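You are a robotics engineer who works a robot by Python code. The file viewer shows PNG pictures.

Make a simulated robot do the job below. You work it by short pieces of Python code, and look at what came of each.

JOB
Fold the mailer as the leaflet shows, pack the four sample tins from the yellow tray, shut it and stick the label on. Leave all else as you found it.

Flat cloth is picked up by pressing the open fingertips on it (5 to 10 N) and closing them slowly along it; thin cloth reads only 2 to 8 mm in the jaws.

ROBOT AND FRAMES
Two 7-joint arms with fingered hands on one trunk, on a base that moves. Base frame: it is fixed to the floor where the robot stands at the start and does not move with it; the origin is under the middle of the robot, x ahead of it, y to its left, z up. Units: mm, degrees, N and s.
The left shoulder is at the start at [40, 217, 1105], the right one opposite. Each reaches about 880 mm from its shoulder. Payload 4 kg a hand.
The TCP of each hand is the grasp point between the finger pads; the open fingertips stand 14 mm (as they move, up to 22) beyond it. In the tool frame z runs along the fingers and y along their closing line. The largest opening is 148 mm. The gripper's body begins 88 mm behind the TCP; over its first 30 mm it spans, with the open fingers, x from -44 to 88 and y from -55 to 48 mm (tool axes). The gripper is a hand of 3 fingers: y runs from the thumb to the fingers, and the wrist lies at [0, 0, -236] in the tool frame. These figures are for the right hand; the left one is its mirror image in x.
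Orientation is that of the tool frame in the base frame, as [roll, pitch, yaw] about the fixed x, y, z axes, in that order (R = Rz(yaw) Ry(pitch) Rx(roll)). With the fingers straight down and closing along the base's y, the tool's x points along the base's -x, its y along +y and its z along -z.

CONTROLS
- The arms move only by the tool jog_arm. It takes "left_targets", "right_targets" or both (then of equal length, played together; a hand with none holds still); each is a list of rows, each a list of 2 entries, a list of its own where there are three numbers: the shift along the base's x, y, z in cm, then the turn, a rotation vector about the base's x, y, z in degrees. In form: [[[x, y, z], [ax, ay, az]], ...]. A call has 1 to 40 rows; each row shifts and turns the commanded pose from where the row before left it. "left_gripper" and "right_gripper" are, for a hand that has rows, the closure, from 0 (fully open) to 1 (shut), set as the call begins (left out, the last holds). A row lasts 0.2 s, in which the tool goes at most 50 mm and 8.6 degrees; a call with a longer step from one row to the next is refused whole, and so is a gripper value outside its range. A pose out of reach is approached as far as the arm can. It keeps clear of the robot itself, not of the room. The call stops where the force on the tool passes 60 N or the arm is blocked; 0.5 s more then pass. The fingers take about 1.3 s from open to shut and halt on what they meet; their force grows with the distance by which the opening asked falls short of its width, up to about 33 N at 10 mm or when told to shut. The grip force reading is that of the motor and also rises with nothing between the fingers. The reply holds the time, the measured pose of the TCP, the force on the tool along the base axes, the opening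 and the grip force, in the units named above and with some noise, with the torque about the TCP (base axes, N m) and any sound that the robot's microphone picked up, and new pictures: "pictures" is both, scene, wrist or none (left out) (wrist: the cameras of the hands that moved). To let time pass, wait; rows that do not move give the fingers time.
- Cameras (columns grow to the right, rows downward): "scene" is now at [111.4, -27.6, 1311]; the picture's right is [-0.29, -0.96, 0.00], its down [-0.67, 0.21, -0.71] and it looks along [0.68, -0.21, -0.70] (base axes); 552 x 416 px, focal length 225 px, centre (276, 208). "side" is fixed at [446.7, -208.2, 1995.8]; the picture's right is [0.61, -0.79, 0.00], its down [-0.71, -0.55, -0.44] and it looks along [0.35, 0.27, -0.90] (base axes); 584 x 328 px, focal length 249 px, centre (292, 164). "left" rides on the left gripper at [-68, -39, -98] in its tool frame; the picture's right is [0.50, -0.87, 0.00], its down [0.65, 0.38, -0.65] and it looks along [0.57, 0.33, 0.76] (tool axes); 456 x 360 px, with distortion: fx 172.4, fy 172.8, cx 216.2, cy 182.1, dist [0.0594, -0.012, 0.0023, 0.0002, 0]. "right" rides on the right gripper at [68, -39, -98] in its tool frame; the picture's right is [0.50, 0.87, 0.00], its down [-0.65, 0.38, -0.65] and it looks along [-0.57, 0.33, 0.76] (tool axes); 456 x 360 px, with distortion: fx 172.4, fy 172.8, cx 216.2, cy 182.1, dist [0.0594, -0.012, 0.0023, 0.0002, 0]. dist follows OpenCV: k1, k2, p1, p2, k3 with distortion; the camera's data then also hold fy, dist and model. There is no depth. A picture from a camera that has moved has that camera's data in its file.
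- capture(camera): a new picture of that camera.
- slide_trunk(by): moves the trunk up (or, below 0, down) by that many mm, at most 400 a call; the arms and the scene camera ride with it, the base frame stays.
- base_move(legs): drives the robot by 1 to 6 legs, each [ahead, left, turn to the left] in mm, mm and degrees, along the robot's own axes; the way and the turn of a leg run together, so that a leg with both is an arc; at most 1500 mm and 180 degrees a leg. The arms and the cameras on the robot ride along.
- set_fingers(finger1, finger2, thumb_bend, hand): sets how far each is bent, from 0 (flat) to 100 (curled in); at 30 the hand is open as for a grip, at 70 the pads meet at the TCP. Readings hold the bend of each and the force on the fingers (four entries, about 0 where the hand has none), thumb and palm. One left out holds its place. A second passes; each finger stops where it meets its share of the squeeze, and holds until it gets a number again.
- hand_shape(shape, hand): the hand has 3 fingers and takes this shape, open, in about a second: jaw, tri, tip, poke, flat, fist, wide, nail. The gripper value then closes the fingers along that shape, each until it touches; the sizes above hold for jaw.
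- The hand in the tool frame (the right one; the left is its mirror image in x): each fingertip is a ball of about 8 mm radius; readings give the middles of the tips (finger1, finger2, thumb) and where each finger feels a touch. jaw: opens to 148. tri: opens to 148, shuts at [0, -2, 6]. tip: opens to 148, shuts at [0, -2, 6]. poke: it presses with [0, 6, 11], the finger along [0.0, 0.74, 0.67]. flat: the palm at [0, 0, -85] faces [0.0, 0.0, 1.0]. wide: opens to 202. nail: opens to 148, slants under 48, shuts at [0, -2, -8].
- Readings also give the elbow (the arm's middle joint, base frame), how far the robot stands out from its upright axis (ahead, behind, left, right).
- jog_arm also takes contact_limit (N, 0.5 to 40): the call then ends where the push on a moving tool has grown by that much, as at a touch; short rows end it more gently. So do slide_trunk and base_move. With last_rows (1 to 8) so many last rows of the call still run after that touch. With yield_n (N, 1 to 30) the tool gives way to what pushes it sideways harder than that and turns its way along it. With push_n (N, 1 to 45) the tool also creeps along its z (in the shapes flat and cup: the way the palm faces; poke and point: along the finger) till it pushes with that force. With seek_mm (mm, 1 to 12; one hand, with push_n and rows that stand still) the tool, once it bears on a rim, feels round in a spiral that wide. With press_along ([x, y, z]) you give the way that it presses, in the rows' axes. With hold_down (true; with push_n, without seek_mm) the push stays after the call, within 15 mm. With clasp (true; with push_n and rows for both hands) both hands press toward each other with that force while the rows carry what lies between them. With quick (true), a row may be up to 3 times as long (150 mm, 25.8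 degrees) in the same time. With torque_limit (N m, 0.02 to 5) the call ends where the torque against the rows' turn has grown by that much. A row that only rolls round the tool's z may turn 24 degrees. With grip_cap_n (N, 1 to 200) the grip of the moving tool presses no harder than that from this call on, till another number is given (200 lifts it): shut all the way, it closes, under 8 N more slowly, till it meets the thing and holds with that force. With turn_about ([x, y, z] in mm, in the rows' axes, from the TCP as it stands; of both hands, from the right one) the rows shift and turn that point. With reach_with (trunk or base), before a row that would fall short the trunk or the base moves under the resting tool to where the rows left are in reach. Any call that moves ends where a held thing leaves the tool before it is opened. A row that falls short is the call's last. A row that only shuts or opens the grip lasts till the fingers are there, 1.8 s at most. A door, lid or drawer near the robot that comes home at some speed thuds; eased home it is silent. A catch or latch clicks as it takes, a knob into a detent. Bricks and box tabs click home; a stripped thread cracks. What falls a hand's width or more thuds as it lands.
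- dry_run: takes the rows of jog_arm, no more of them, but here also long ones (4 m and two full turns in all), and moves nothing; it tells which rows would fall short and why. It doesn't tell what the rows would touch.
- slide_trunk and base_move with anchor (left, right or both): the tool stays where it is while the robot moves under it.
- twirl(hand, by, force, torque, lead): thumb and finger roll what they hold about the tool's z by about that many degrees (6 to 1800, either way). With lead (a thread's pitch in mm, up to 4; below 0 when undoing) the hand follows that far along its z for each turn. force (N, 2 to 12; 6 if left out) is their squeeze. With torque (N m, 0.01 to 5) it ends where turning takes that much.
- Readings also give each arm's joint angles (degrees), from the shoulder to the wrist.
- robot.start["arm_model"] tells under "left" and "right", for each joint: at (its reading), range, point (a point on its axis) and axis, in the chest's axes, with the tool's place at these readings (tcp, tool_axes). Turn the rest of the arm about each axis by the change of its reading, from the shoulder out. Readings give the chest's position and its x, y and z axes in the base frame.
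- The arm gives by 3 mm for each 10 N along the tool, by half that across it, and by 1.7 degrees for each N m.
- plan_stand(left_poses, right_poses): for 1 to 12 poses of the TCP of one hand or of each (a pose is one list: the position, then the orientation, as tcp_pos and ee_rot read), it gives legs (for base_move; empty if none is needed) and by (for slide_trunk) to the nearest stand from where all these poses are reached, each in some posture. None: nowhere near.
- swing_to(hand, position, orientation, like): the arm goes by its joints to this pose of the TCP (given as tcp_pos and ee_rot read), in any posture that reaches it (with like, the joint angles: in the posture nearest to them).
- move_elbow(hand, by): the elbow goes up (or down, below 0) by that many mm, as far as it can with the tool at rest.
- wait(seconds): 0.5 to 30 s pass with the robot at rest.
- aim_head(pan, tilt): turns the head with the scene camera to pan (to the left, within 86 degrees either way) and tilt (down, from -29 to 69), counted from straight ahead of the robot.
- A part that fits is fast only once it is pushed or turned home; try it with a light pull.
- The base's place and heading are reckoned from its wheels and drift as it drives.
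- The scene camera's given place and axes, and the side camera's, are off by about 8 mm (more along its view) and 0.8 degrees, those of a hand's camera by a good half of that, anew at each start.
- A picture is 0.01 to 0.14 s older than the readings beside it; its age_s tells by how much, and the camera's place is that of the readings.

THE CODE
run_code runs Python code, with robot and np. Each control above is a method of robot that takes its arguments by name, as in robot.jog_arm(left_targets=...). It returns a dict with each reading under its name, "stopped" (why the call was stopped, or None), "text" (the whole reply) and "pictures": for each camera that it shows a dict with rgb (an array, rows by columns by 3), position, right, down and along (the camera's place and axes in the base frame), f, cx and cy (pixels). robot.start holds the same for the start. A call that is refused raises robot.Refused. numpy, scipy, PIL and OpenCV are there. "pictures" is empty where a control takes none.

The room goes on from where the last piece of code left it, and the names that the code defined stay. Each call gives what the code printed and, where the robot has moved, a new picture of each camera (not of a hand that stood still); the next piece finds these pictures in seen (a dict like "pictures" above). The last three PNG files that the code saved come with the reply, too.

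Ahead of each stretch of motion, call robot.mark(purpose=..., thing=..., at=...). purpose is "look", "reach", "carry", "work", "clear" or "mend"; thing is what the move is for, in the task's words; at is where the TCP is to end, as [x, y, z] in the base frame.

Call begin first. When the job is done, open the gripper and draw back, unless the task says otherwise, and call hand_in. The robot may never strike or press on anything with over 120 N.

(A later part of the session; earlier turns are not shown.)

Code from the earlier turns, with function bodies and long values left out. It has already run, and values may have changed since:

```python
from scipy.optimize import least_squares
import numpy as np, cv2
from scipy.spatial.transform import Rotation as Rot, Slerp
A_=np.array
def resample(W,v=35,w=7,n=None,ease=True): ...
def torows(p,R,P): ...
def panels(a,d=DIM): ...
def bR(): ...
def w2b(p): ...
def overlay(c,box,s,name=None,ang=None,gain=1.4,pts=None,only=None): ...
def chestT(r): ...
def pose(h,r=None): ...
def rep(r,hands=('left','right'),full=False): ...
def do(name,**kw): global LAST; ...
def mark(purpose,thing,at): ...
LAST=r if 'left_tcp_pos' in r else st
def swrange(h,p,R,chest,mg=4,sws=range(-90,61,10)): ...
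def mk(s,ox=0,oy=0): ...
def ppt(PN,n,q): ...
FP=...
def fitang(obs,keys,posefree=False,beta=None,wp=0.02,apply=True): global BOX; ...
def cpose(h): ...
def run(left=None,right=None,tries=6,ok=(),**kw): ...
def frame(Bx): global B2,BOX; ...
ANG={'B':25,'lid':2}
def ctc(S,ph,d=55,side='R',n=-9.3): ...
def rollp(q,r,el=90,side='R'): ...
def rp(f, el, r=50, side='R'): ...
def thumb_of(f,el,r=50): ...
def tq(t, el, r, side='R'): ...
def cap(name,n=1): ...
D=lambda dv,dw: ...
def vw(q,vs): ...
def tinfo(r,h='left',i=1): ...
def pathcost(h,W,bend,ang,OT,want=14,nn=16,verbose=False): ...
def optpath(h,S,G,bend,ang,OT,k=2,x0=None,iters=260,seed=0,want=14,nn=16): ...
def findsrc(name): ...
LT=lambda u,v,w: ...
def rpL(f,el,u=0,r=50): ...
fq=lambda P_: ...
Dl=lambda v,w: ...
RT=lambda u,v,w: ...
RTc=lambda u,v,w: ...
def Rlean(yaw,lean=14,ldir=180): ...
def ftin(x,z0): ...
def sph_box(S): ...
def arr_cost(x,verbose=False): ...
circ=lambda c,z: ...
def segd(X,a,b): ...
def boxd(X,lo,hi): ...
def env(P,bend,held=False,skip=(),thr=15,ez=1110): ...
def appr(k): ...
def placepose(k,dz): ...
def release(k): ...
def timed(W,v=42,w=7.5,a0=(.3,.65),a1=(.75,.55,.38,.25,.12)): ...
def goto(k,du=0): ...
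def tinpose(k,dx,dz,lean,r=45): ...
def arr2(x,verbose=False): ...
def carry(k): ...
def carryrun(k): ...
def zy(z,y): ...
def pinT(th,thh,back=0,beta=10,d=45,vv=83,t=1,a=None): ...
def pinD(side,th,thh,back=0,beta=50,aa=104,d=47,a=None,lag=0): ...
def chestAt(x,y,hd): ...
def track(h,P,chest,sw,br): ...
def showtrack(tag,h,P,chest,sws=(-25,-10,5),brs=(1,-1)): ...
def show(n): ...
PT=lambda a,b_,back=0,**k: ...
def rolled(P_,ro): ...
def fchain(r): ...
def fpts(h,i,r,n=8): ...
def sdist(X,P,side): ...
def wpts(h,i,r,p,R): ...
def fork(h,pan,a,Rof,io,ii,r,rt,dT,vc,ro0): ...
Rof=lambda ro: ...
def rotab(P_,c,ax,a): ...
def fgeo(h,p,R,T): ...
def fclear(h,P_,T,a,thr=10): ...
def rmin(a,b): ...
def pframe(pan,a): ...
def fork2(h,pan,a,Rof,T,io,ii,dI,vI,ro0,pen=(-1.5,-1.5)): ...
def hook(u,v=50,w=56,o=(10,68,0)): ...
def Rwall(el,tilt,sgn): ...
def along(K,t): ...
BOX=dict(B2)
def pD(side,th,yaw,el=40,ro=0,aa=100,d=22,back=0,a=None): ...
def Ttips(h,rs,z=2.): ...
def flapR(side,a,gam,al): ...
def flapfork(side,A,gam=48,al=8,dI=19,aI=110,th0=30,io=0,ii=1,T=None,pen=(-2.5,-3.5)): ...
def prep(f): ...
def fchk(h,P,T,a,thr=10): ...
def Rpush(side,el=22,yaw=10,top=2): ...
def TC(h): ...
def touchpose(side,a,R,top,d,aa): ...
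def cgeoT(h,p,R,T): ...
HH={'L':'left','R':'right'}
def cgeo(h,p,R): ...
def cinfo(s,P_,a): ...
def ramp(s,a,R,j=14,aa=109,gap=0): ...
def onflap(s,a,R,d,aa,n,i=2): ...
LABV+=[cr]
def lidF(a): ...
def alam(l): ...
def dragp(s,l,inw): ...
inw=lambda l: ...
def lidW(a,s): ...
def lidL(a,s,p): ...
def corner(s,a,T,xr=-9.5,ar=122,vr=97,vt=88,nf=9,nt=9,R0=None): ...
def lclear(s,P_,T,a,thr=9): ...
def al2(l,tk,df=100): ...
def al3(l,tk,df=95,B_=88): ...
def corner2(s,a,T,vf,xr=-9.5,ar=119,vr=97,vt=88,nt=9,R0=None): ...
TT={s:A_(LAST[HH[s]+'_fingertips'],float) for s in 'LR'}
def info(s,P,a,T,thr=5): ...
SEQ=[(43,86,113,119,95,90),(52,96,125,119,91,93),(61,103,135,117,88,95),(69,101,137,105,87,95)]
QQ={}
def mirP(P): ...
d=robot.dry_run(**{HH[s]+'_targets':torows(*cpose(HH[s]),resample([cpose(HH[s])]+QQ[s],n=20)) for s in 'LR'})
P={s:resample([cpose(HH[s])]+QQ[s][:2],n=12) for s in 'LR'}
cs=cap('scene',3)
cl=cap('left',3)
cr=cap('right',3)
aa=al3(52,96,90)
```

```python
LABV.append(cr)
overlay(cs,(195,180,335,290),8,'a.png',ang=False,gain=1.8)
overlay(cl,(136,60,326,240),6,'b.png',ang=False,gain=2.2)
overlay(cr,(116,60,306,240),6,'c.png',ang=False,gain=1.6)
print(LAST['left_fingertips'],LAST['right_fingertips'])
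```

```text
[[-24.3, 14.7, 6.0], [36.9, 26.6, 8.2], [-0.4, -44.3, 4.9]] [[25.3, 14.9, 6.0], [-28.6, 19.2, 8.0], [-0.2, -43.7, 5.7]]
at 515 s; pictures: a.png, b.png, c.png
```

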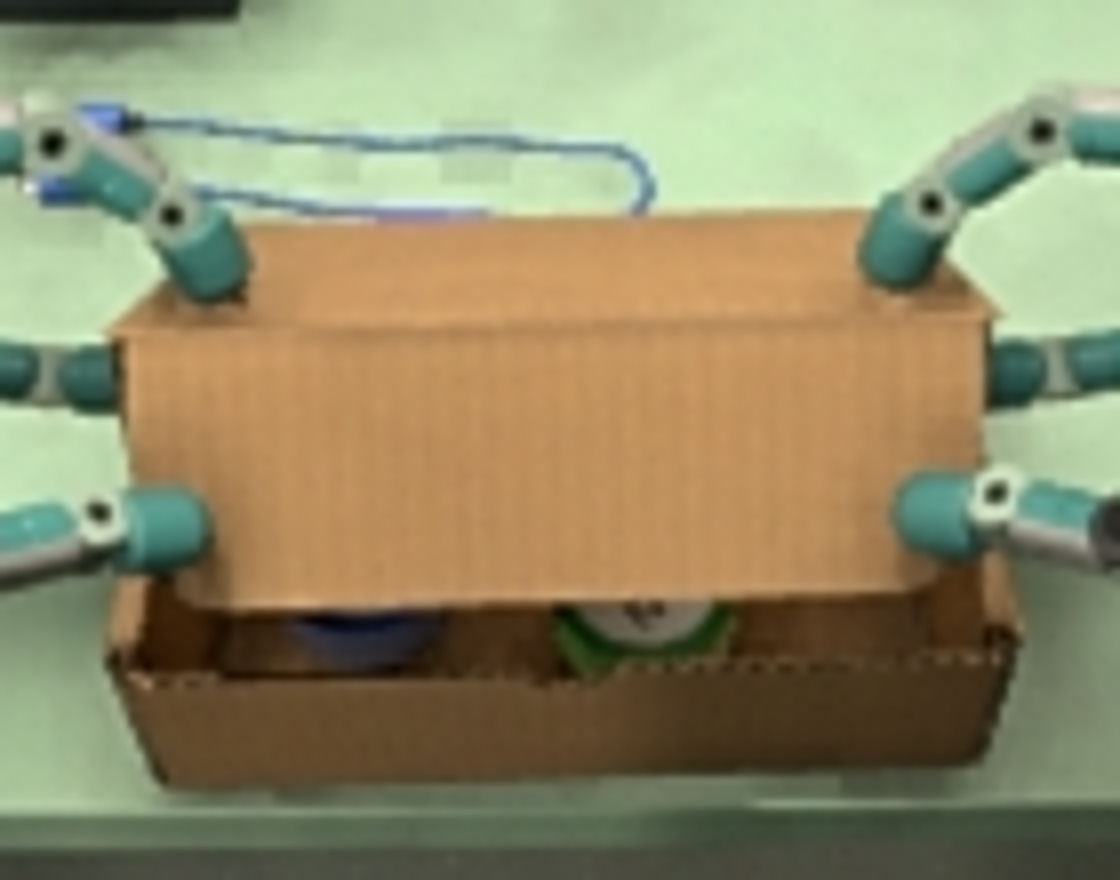

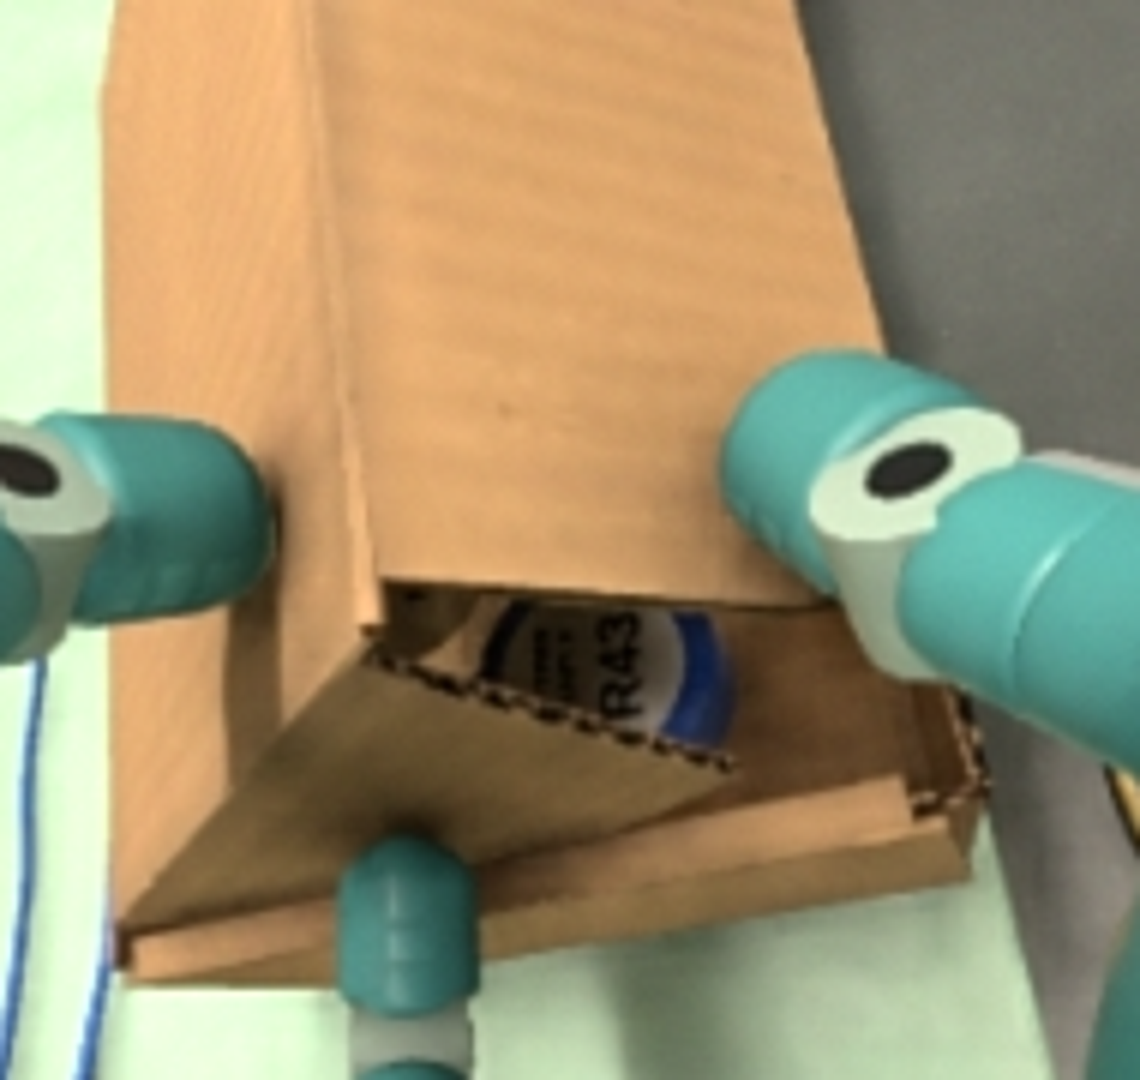

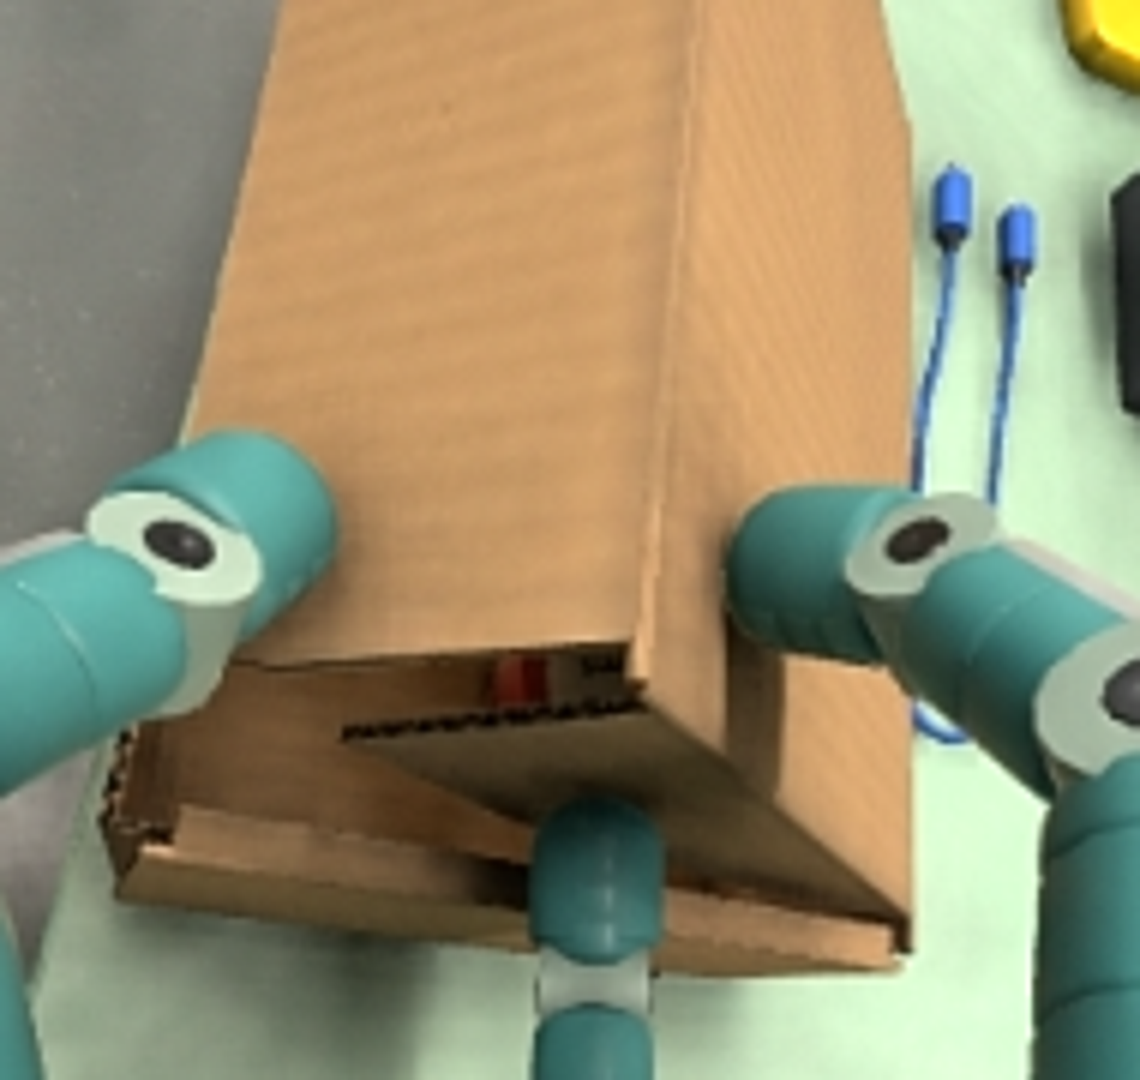

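```python
FP['Tr_R']=('tuck',(298,-106));FP['Tm_L']=('tuck',(345,105.2));FP['Tm_R']=('tuck',(345,-105.2));FP['T_L']=('tuck',(367.5,91));FP['T_R']=('tuck',(367.5,-91))
ANG.update(al3(54,88,92))
obs=[(cs,mk(8,195,180),{'Lf_L':(110,333),'Lf_R':(1000,315),'T_L':(205,610),'T_R':(915,591),'Ft_L':(112,682),'Ft_R':(1022,657),'C_FL':(163,787),'C_FR':(985,763)}),
(cl,mk(6,136,60),{'Lf_L':(373,625),'Lh_R':(103,90),'Df_L':(735,765),'Lh_L':(118,945),'Ft_L':(985,790),'C_FL':(970,878),'Tm_L':(800,603)}),
(cr,mk(6,116,60),{'Lf_R':(637,683),'Lh_L':(910,125),'Df_R':(343,735),'Lh_R':(908,935),'Ft_R':(105,825),'C_FR':(118,897),'Tm_R':(255,662)})]
x=fitang(obs,['B','lid','tuck','DL','DR','F'],posefree=True);print(BOX)
for s in 'LR':
    T=A_(LAST[HH[s]+'_fingertips'],float)
    print(s,'now',[lidL(ANG,s,pose(HH[s])[0]+pose(HH[s])[1]@t).round(1).tolist() for t in T],info(s,pose(HH[s]),ANG,T))
print('tip',ppt(panels(ANG),'tuck',[367.5,0,0]),'Ftop',ppt(panels(ANG),'F',[-150.8,0,0]))
overlay(cs,(195,180,335,290),8,'a.png',gain=1.8)
overlay(cl,(136,60,326,240),6,'b.png',gain=2.2)
overlay(cr,(116,60,306,240),6,'c.png',gain=1.6)
```

```text
{'B': 86.0, 'lid': 58.7, 'tuck': 80.3, 'DL': 87.7, 'DR': 96.0, 'F': 83.9} dpose [ 6.1 -0.2  0.3  0. ] rms 1.17
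{'c': array([ 602.1, -108.4,  803. ]), 'yaw': np.float64(-1.062169962801239)}
L now [[-9.0, 127.6, 89.8], [30.0, 89.7, 120.5], [43.3, 163.8, 92.9]] p [570.  -3. 940.] z [ 0.1 -0.8 -0.5] tips [[-17.0, 90.0, 155.0], [-9.0, 120.0, 102.0], [-77.0, 93.0, 134.0]] d 45 {'lid:f0': (-0.0, 23), 'DL:f1': (1.3, 23), 'tuck:f2': (0.3, 23)}
R now [[-10.8, 127.7, 89.4], [27.3, 99.5, 115.4], [42.7, 162.5, 91.7]] p [ 566. -212.  941.] z [ 0.2  0.8 -0.5] tips [[-16.0, -89.0, 157.0], [-16.0, -115.0, 110.0], [-76.0, -92.0, 133.0]] d 45 {'lid:f0': (1.8, 23), 'DR:f1': (0.3, 23), 'tuck:f2': (-0.9, 23)}
tip [-87.8   0.  110. ] Ftop [-84.2   0.   74.1]
at 515 s; pictures: a.png, b.png, c.png
```

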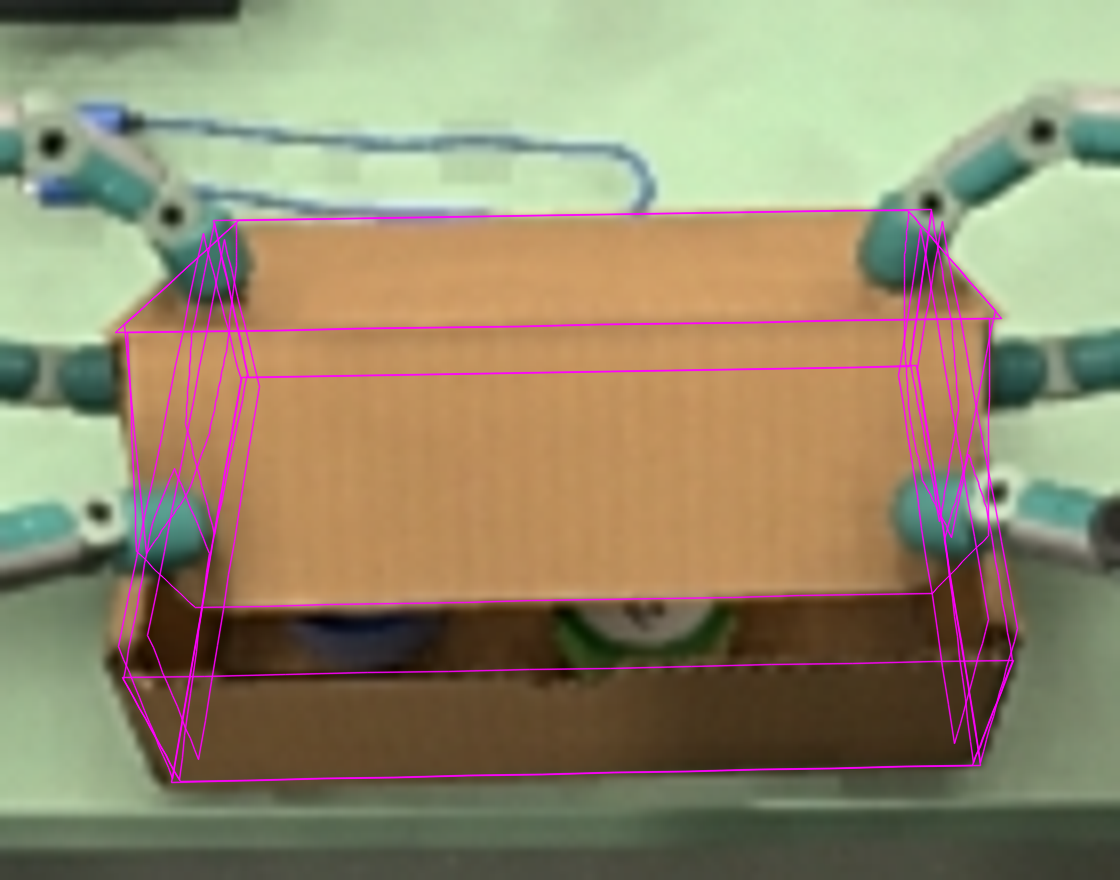

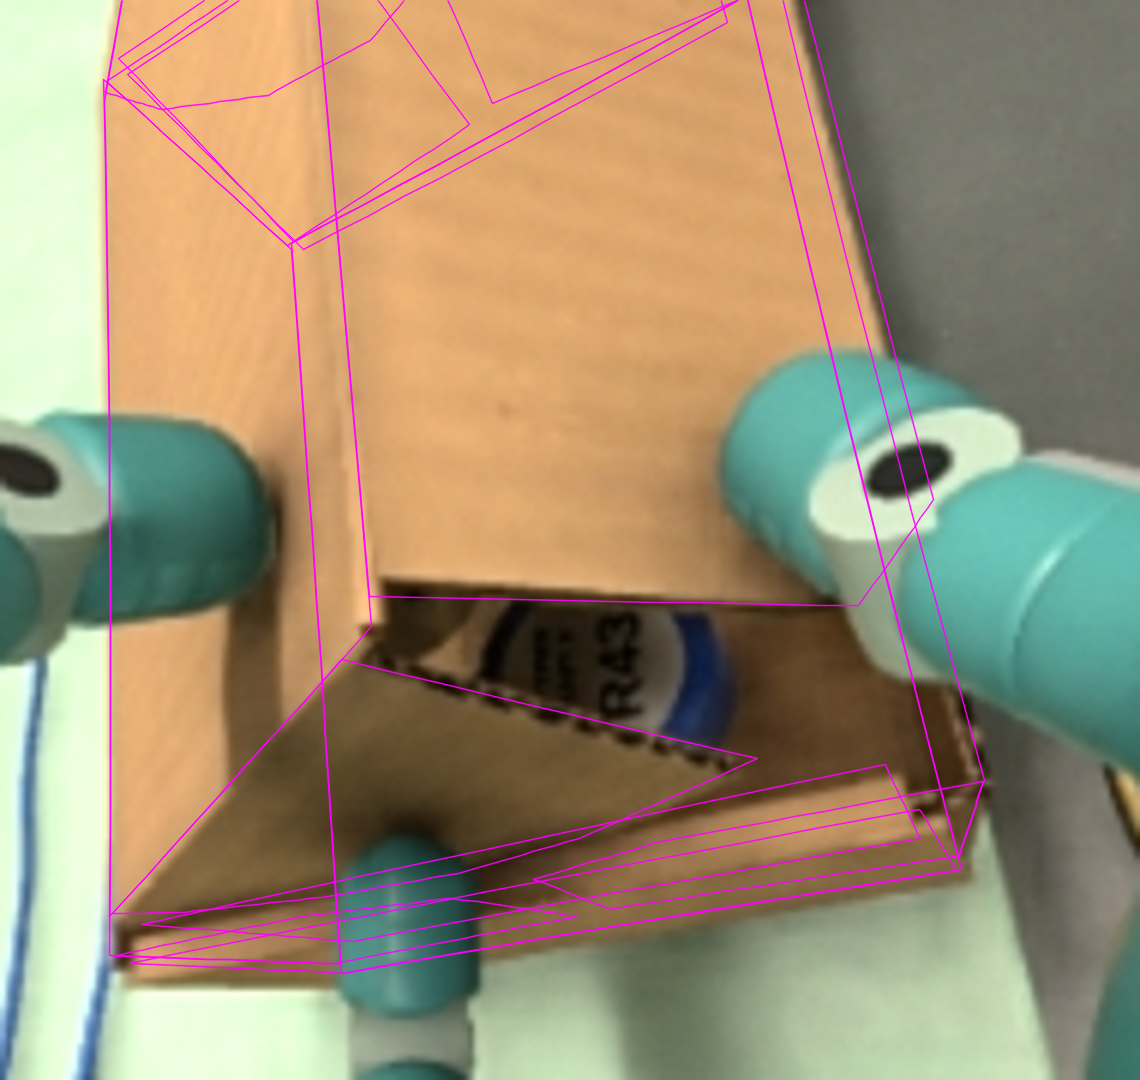

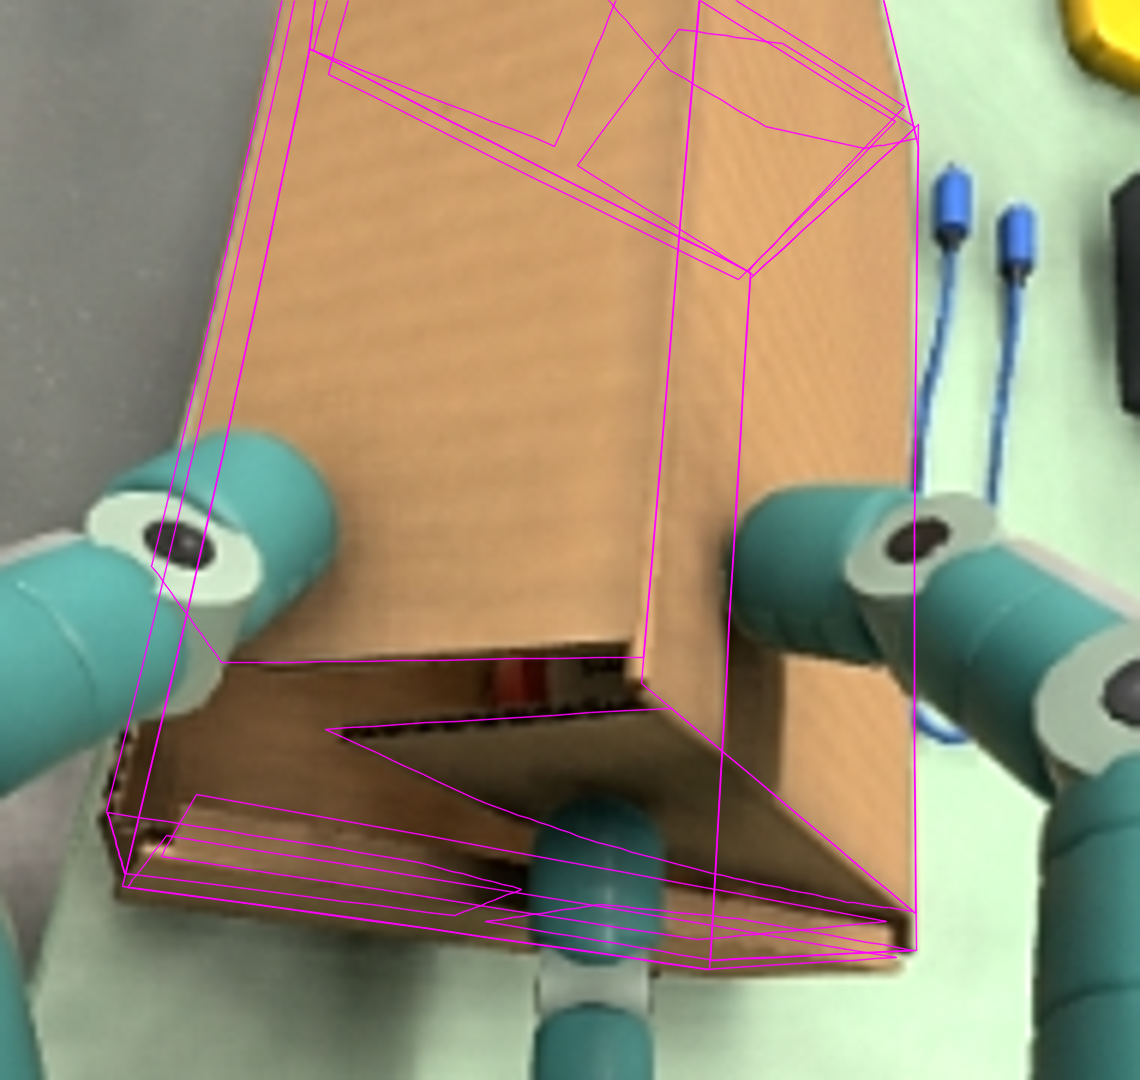

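```python
frame(BOX)
mark('work','mailer tuck flap',pose('left')[0])
r=do('set_fingers',hand='left',thumb_bend=55);rep(r)
print(LAST['left_fingertips'],LAST['right_fingertips'])
cs=cap('scene',3);cl=cap('left',3);cr=cap('right',3)
overlay(cs,(195,180,335,290),8,'a.png',gain=1.8)
overlay(cl,(136,60,326,240),6,'b.png',gain=2.2)
overlay(cr,(116,60,306,240),6,'c.png',gain=1.6)
```

```text
t 516.5 stopped: None
  left p [569.3, -3.1, 940.2] rot [177.1, 59.7, 95.9] F [-0.4, 0.7, -0.3] T [0.0, -0.03, 0.01] w 48.8 gf 0.6 bend [57.0, 49.0, 54.0] ff [0.0, 0.4, 0.0, 0.1, 0.8, 0.0]
    q [44.9, 55.5, -39.8, 126.0, -97.6, 66.7, -136.7] elbow [366.7, 400.5, 965.4] tips(box) [[-11.4, 90.5, 155.1], [-7.0, 122.0, 105.2], [-71.4, 93.2, 133.3]]
  right p [566.0, -212.1, 940.9] rot [176.6, -59.9, 81.5] F [-0.4, 0.0, 1.1] T [0.04, 0.05, 0.03] w 44.8 gf 0.4 bend [59.0, 54.0, 53.0] ff [0.1, 0.0, 0.1, 0.0, 1.6, 0.0]
    q [44.3, 57.6, -40.4, 129.1, -100.0, 62.8, -130.7] elbow [357.6, -622.5, 968.5] tips(box) [[-18.4, -89.1, 156.8], [-17.2, -119.3, 107.5], [-73.5, -90.2, 134.0]]
  >> left_mean force: [0.09, 0.23, 1.02]
  >> left_touch: [-, -, [3.5, -33.2, 10.3]]
  >> right_mean force: [-0.57, -0.67, 0.41]
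  >> right_touch: [-, -, [-4.2, -36.2, 10.3]]
[[-24.0, 21.1, 6.7], [34.6, 29.4, 5.8], [-0.2, -38.2, 6.1]] [[24.9, 13.3, 6.1], [-32.6, 18.5, 5.4], [1.1, -41.3, 7.2]]
at 517 s; pictures: scene, right, left, side, a.png, b.png, c.png
```

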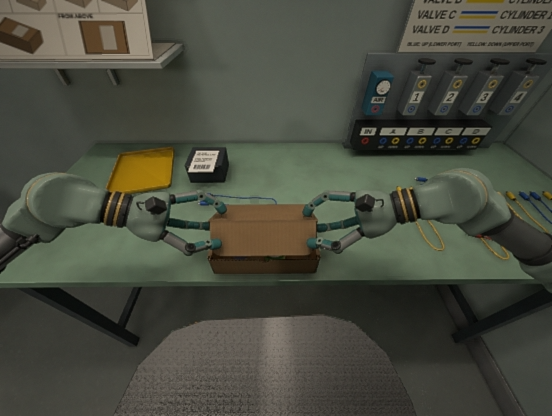

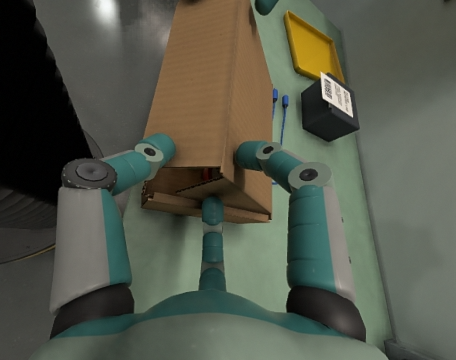

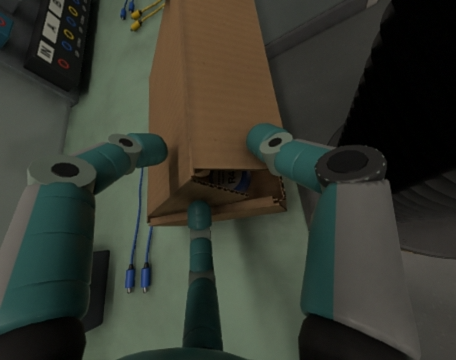

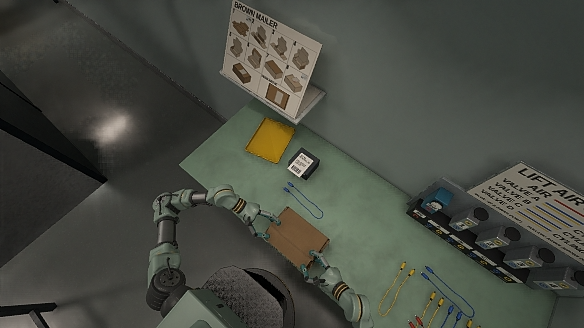

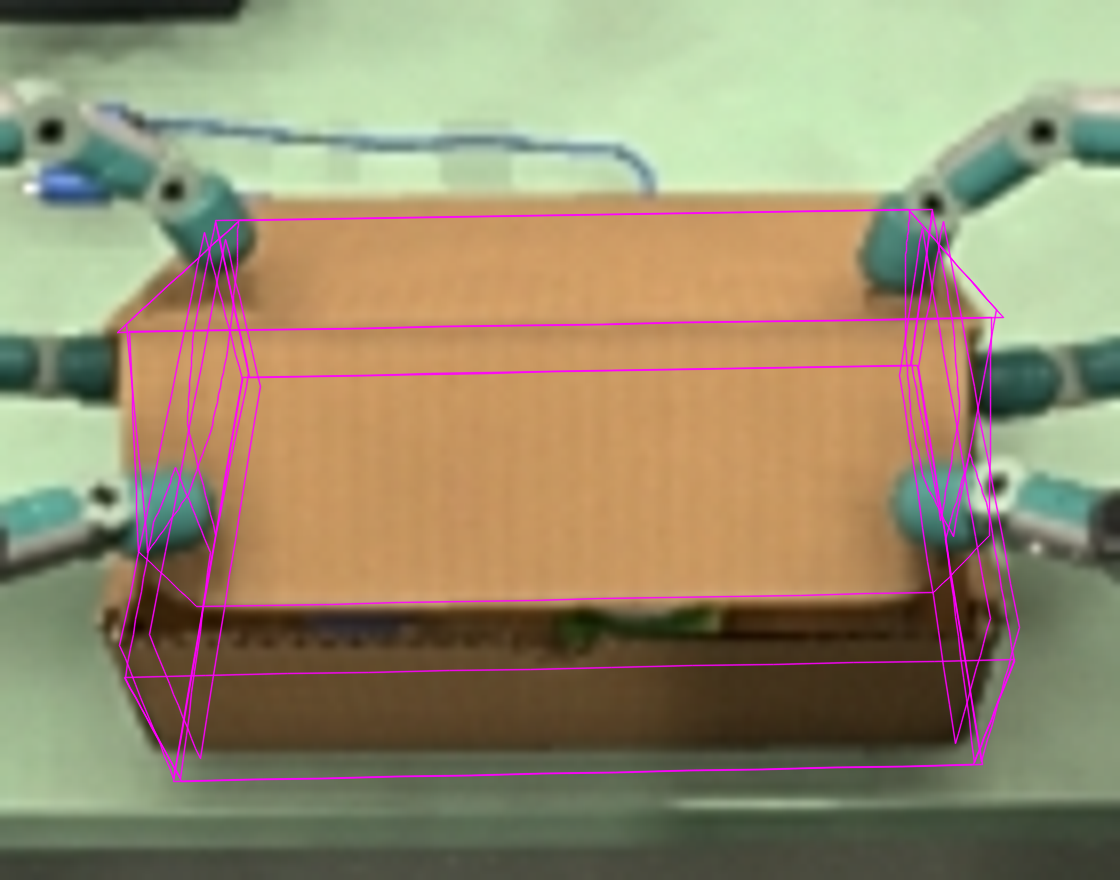

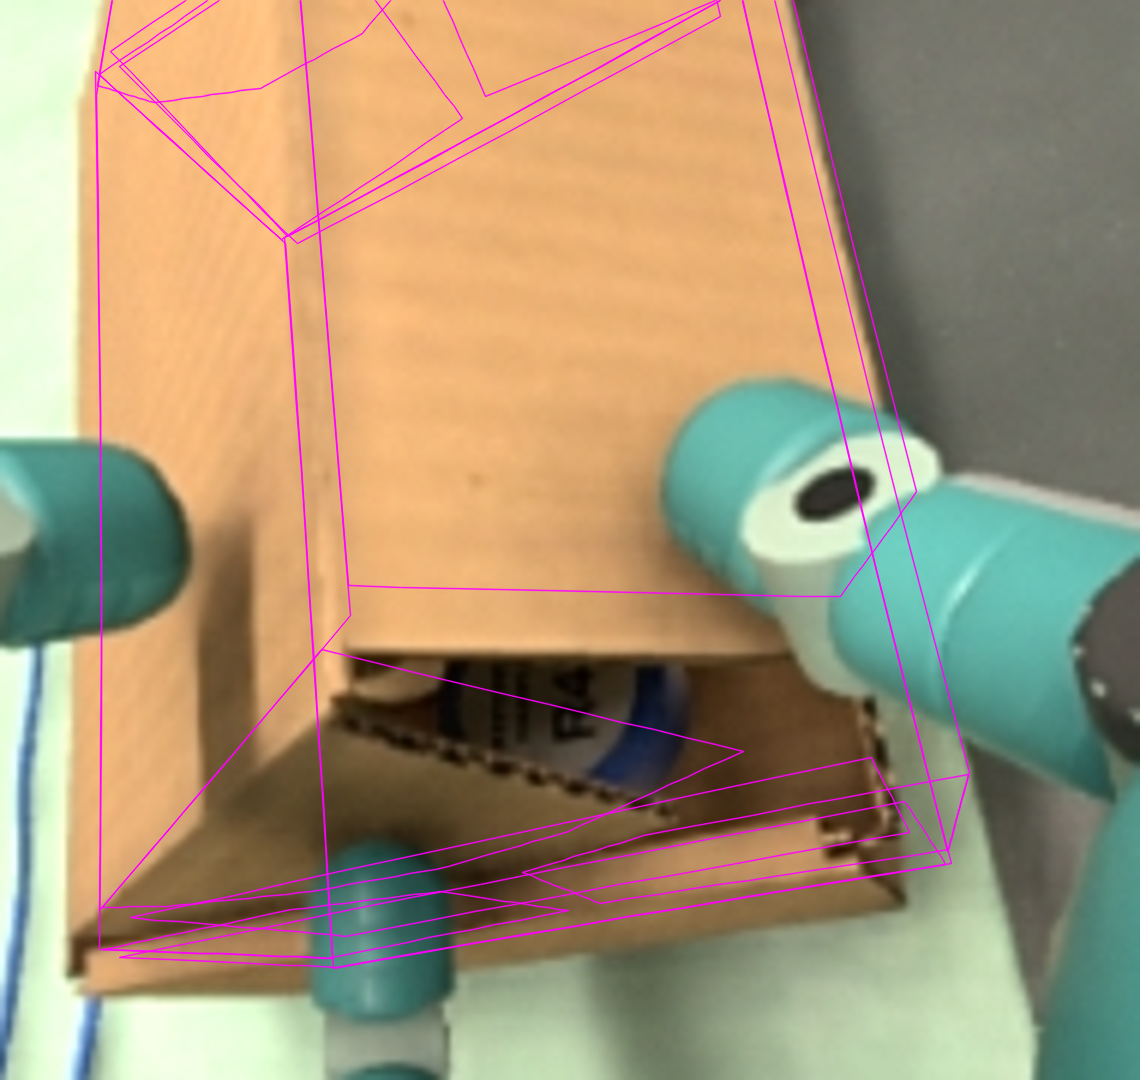

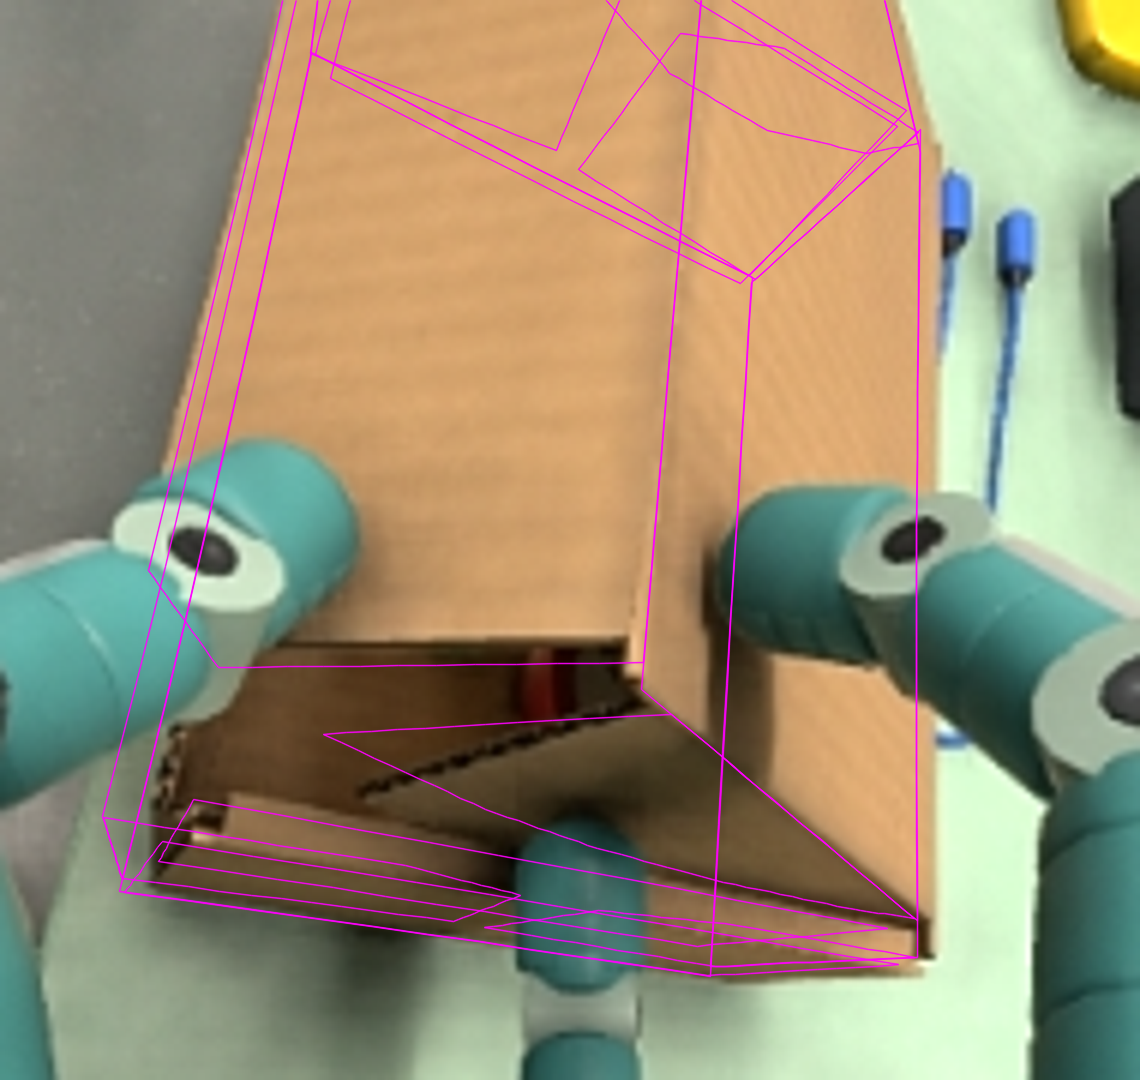

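```python
overlay(cs,(195,180,335,290),8,'a.png',ang=False,gain=1.8)
overlay(cl,(136,60,326,240),6,'b.png',ang=False,gain=2.2)
overlay(cr,(116,60,306,240),6,'c.png',ang=False,gain=1.6)
```

```text
at 517 s; pictures: a.png, b.png, c.png
```

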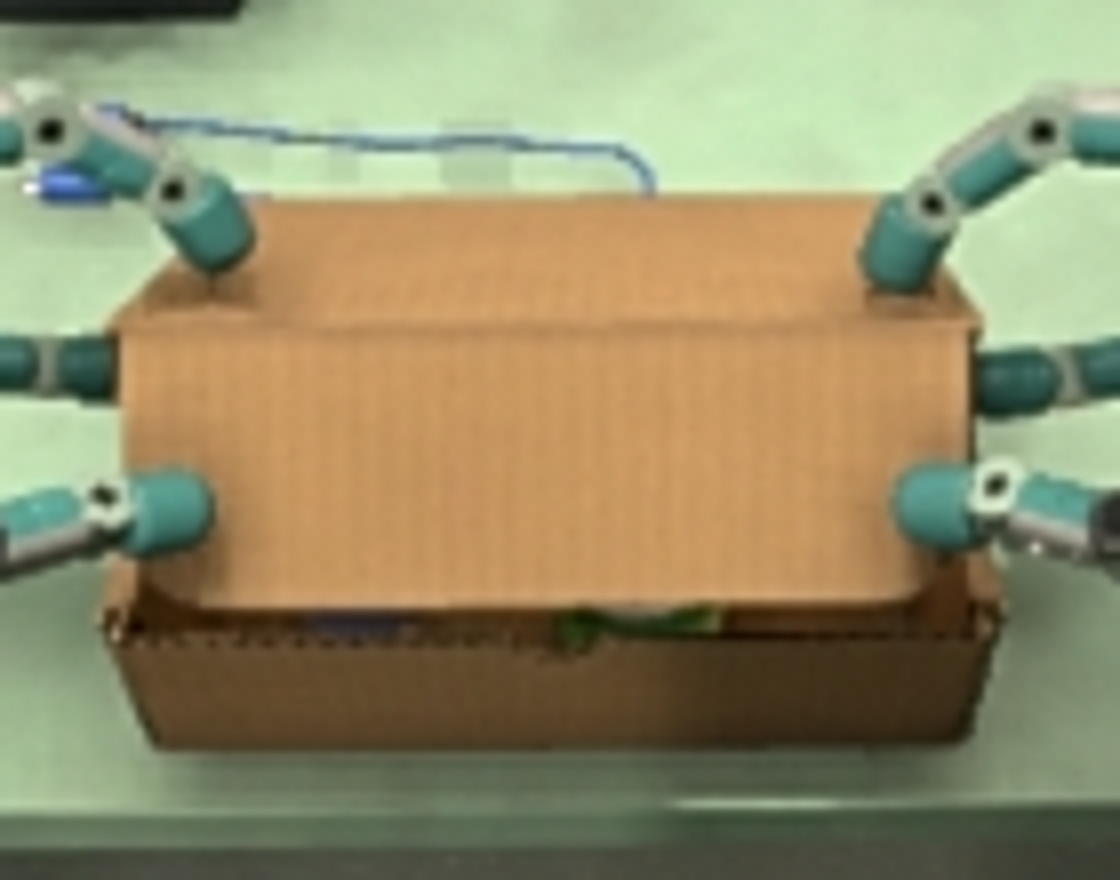

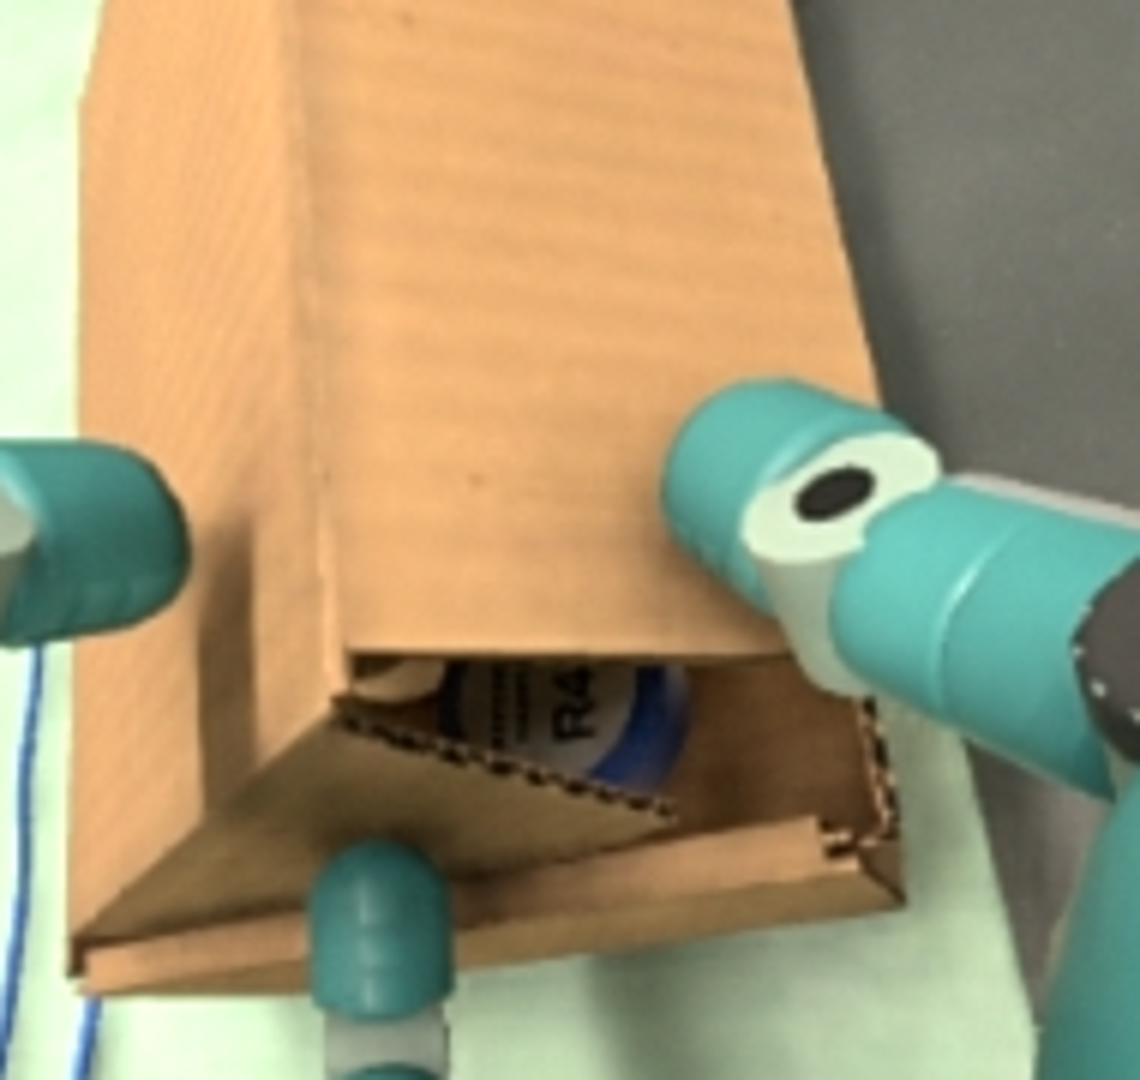

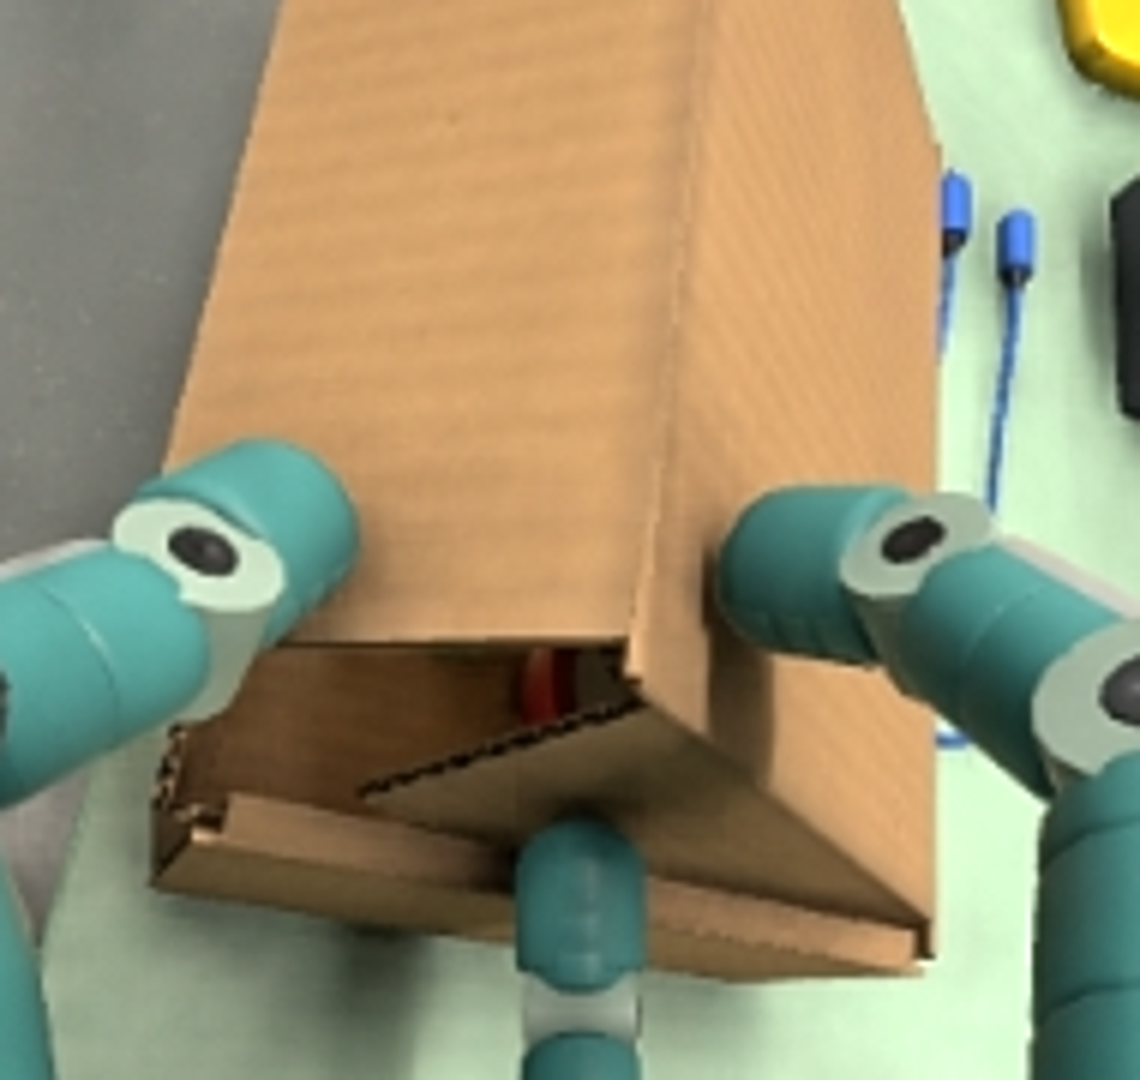

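```python
obs=[(cs,mk(8,195,180),{'Lf_L':(108,328),'Lf_R':(982,322),'T_L':(203,609),'T_R':(903,603),'Ft_L':(106,642),'Ft_R':(1000,634),'C_FL':(156,750),'C_FR':(968,742)}),
(cl,mk(6,136,60),{'Lf_L':(338,697),'Lh_R':(80,105),'Df_L':(680,810),'Lh_L':(72,955),'Ft_L':(893,835),'C_FL':(905,905),'Tm_L':(745,657)}),
(cr,mk(6,116,60),{'Lf_R':(635,680),'Lh_L':(940,145),'Df_R':(358,795),'Lh_R':(930,940),'Ft_R':(158,805),'C_FR':(152,885),'Tm_R':(285,645)})]
x=fitang(obs,['B','lid','tuck','DL','DR','F'],posefree=True);print(BOX);frame(BOX)
def state():
    for s in 'LR':
        T=A_(LAST[HH[s]+'_fingertips'],float)
        print(s,'now',[lidL(ANG,s,pose(HH[s])[0]+pose(HH[s])[1]@t).round(1).tolist() for t in T],info(s,pose(HH[s]),ANG,T))
    print('lam',ANG['B']+ANG['lid']-90,'tip',ppt(panels(ANG),'tuck',[367.5,0,0]),'Ftop',ppt(panels(ANG),'F',[-150.8,0,0]))
state()
overlay(cs,(195,180,335,290),8,'a.png',gain=1.8)
overlay(cl,(136,60,326,240),6,'b.png',gain=2.2)
overlay(cr,(116,60,306,240),6,'c.png',gain=1.6)
```

```text
{'B': 86.3, 'lid': 61.2, 'tuck': 77.0, 'DL': 87.6, 'DR': 86.5, 'F': 84.1} dpose [ 9.   3.4 -0.9  0. ] rms 1.13
{'c': array([ 611.1, -105.1,  803. ]), 'yaw': np.float64(-1.972196174249445)}
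L now [[-12.9, 130.1, 86.6], [27.1, 99.9, 118.2], [37.8, 169.1, 88.4]] p [569.  -3. 940.] z [ 0.1 -0.8 -0.5] tips [[-22.0, 87.0, 155.0], [-18.0, 118.0, 105.0], [-82.0, 88.0, 133.0]] d 42 {'lid:f0': (3.9, 23), 'DL:f1': (-1.0, 23), 'tuck:f2': (4.0, 23)}
R now [[-12.1, 134.5, 93.1], [28.5, 106.6, 123.2], [36.7, 168.7, 95.0]] p [ 566. -212.  941.] z [ 0.2  0.8 -0.5] tips [[-26.0, -93.0, 157.0], [-24.0, -123.0, 108.0], [-81.0, -95.0, 134.0]] d 41 {'lid:f0': (3.1, 23), 'DR:f1': (3.4, 23), 'tuck:f2': (3.9, 23)}
lam 57.5 tip [-92.6   0.  104.5] Ftop [-84.    0.   74.1]
at 517 s; pictures: a.png, b.png, c.png
```

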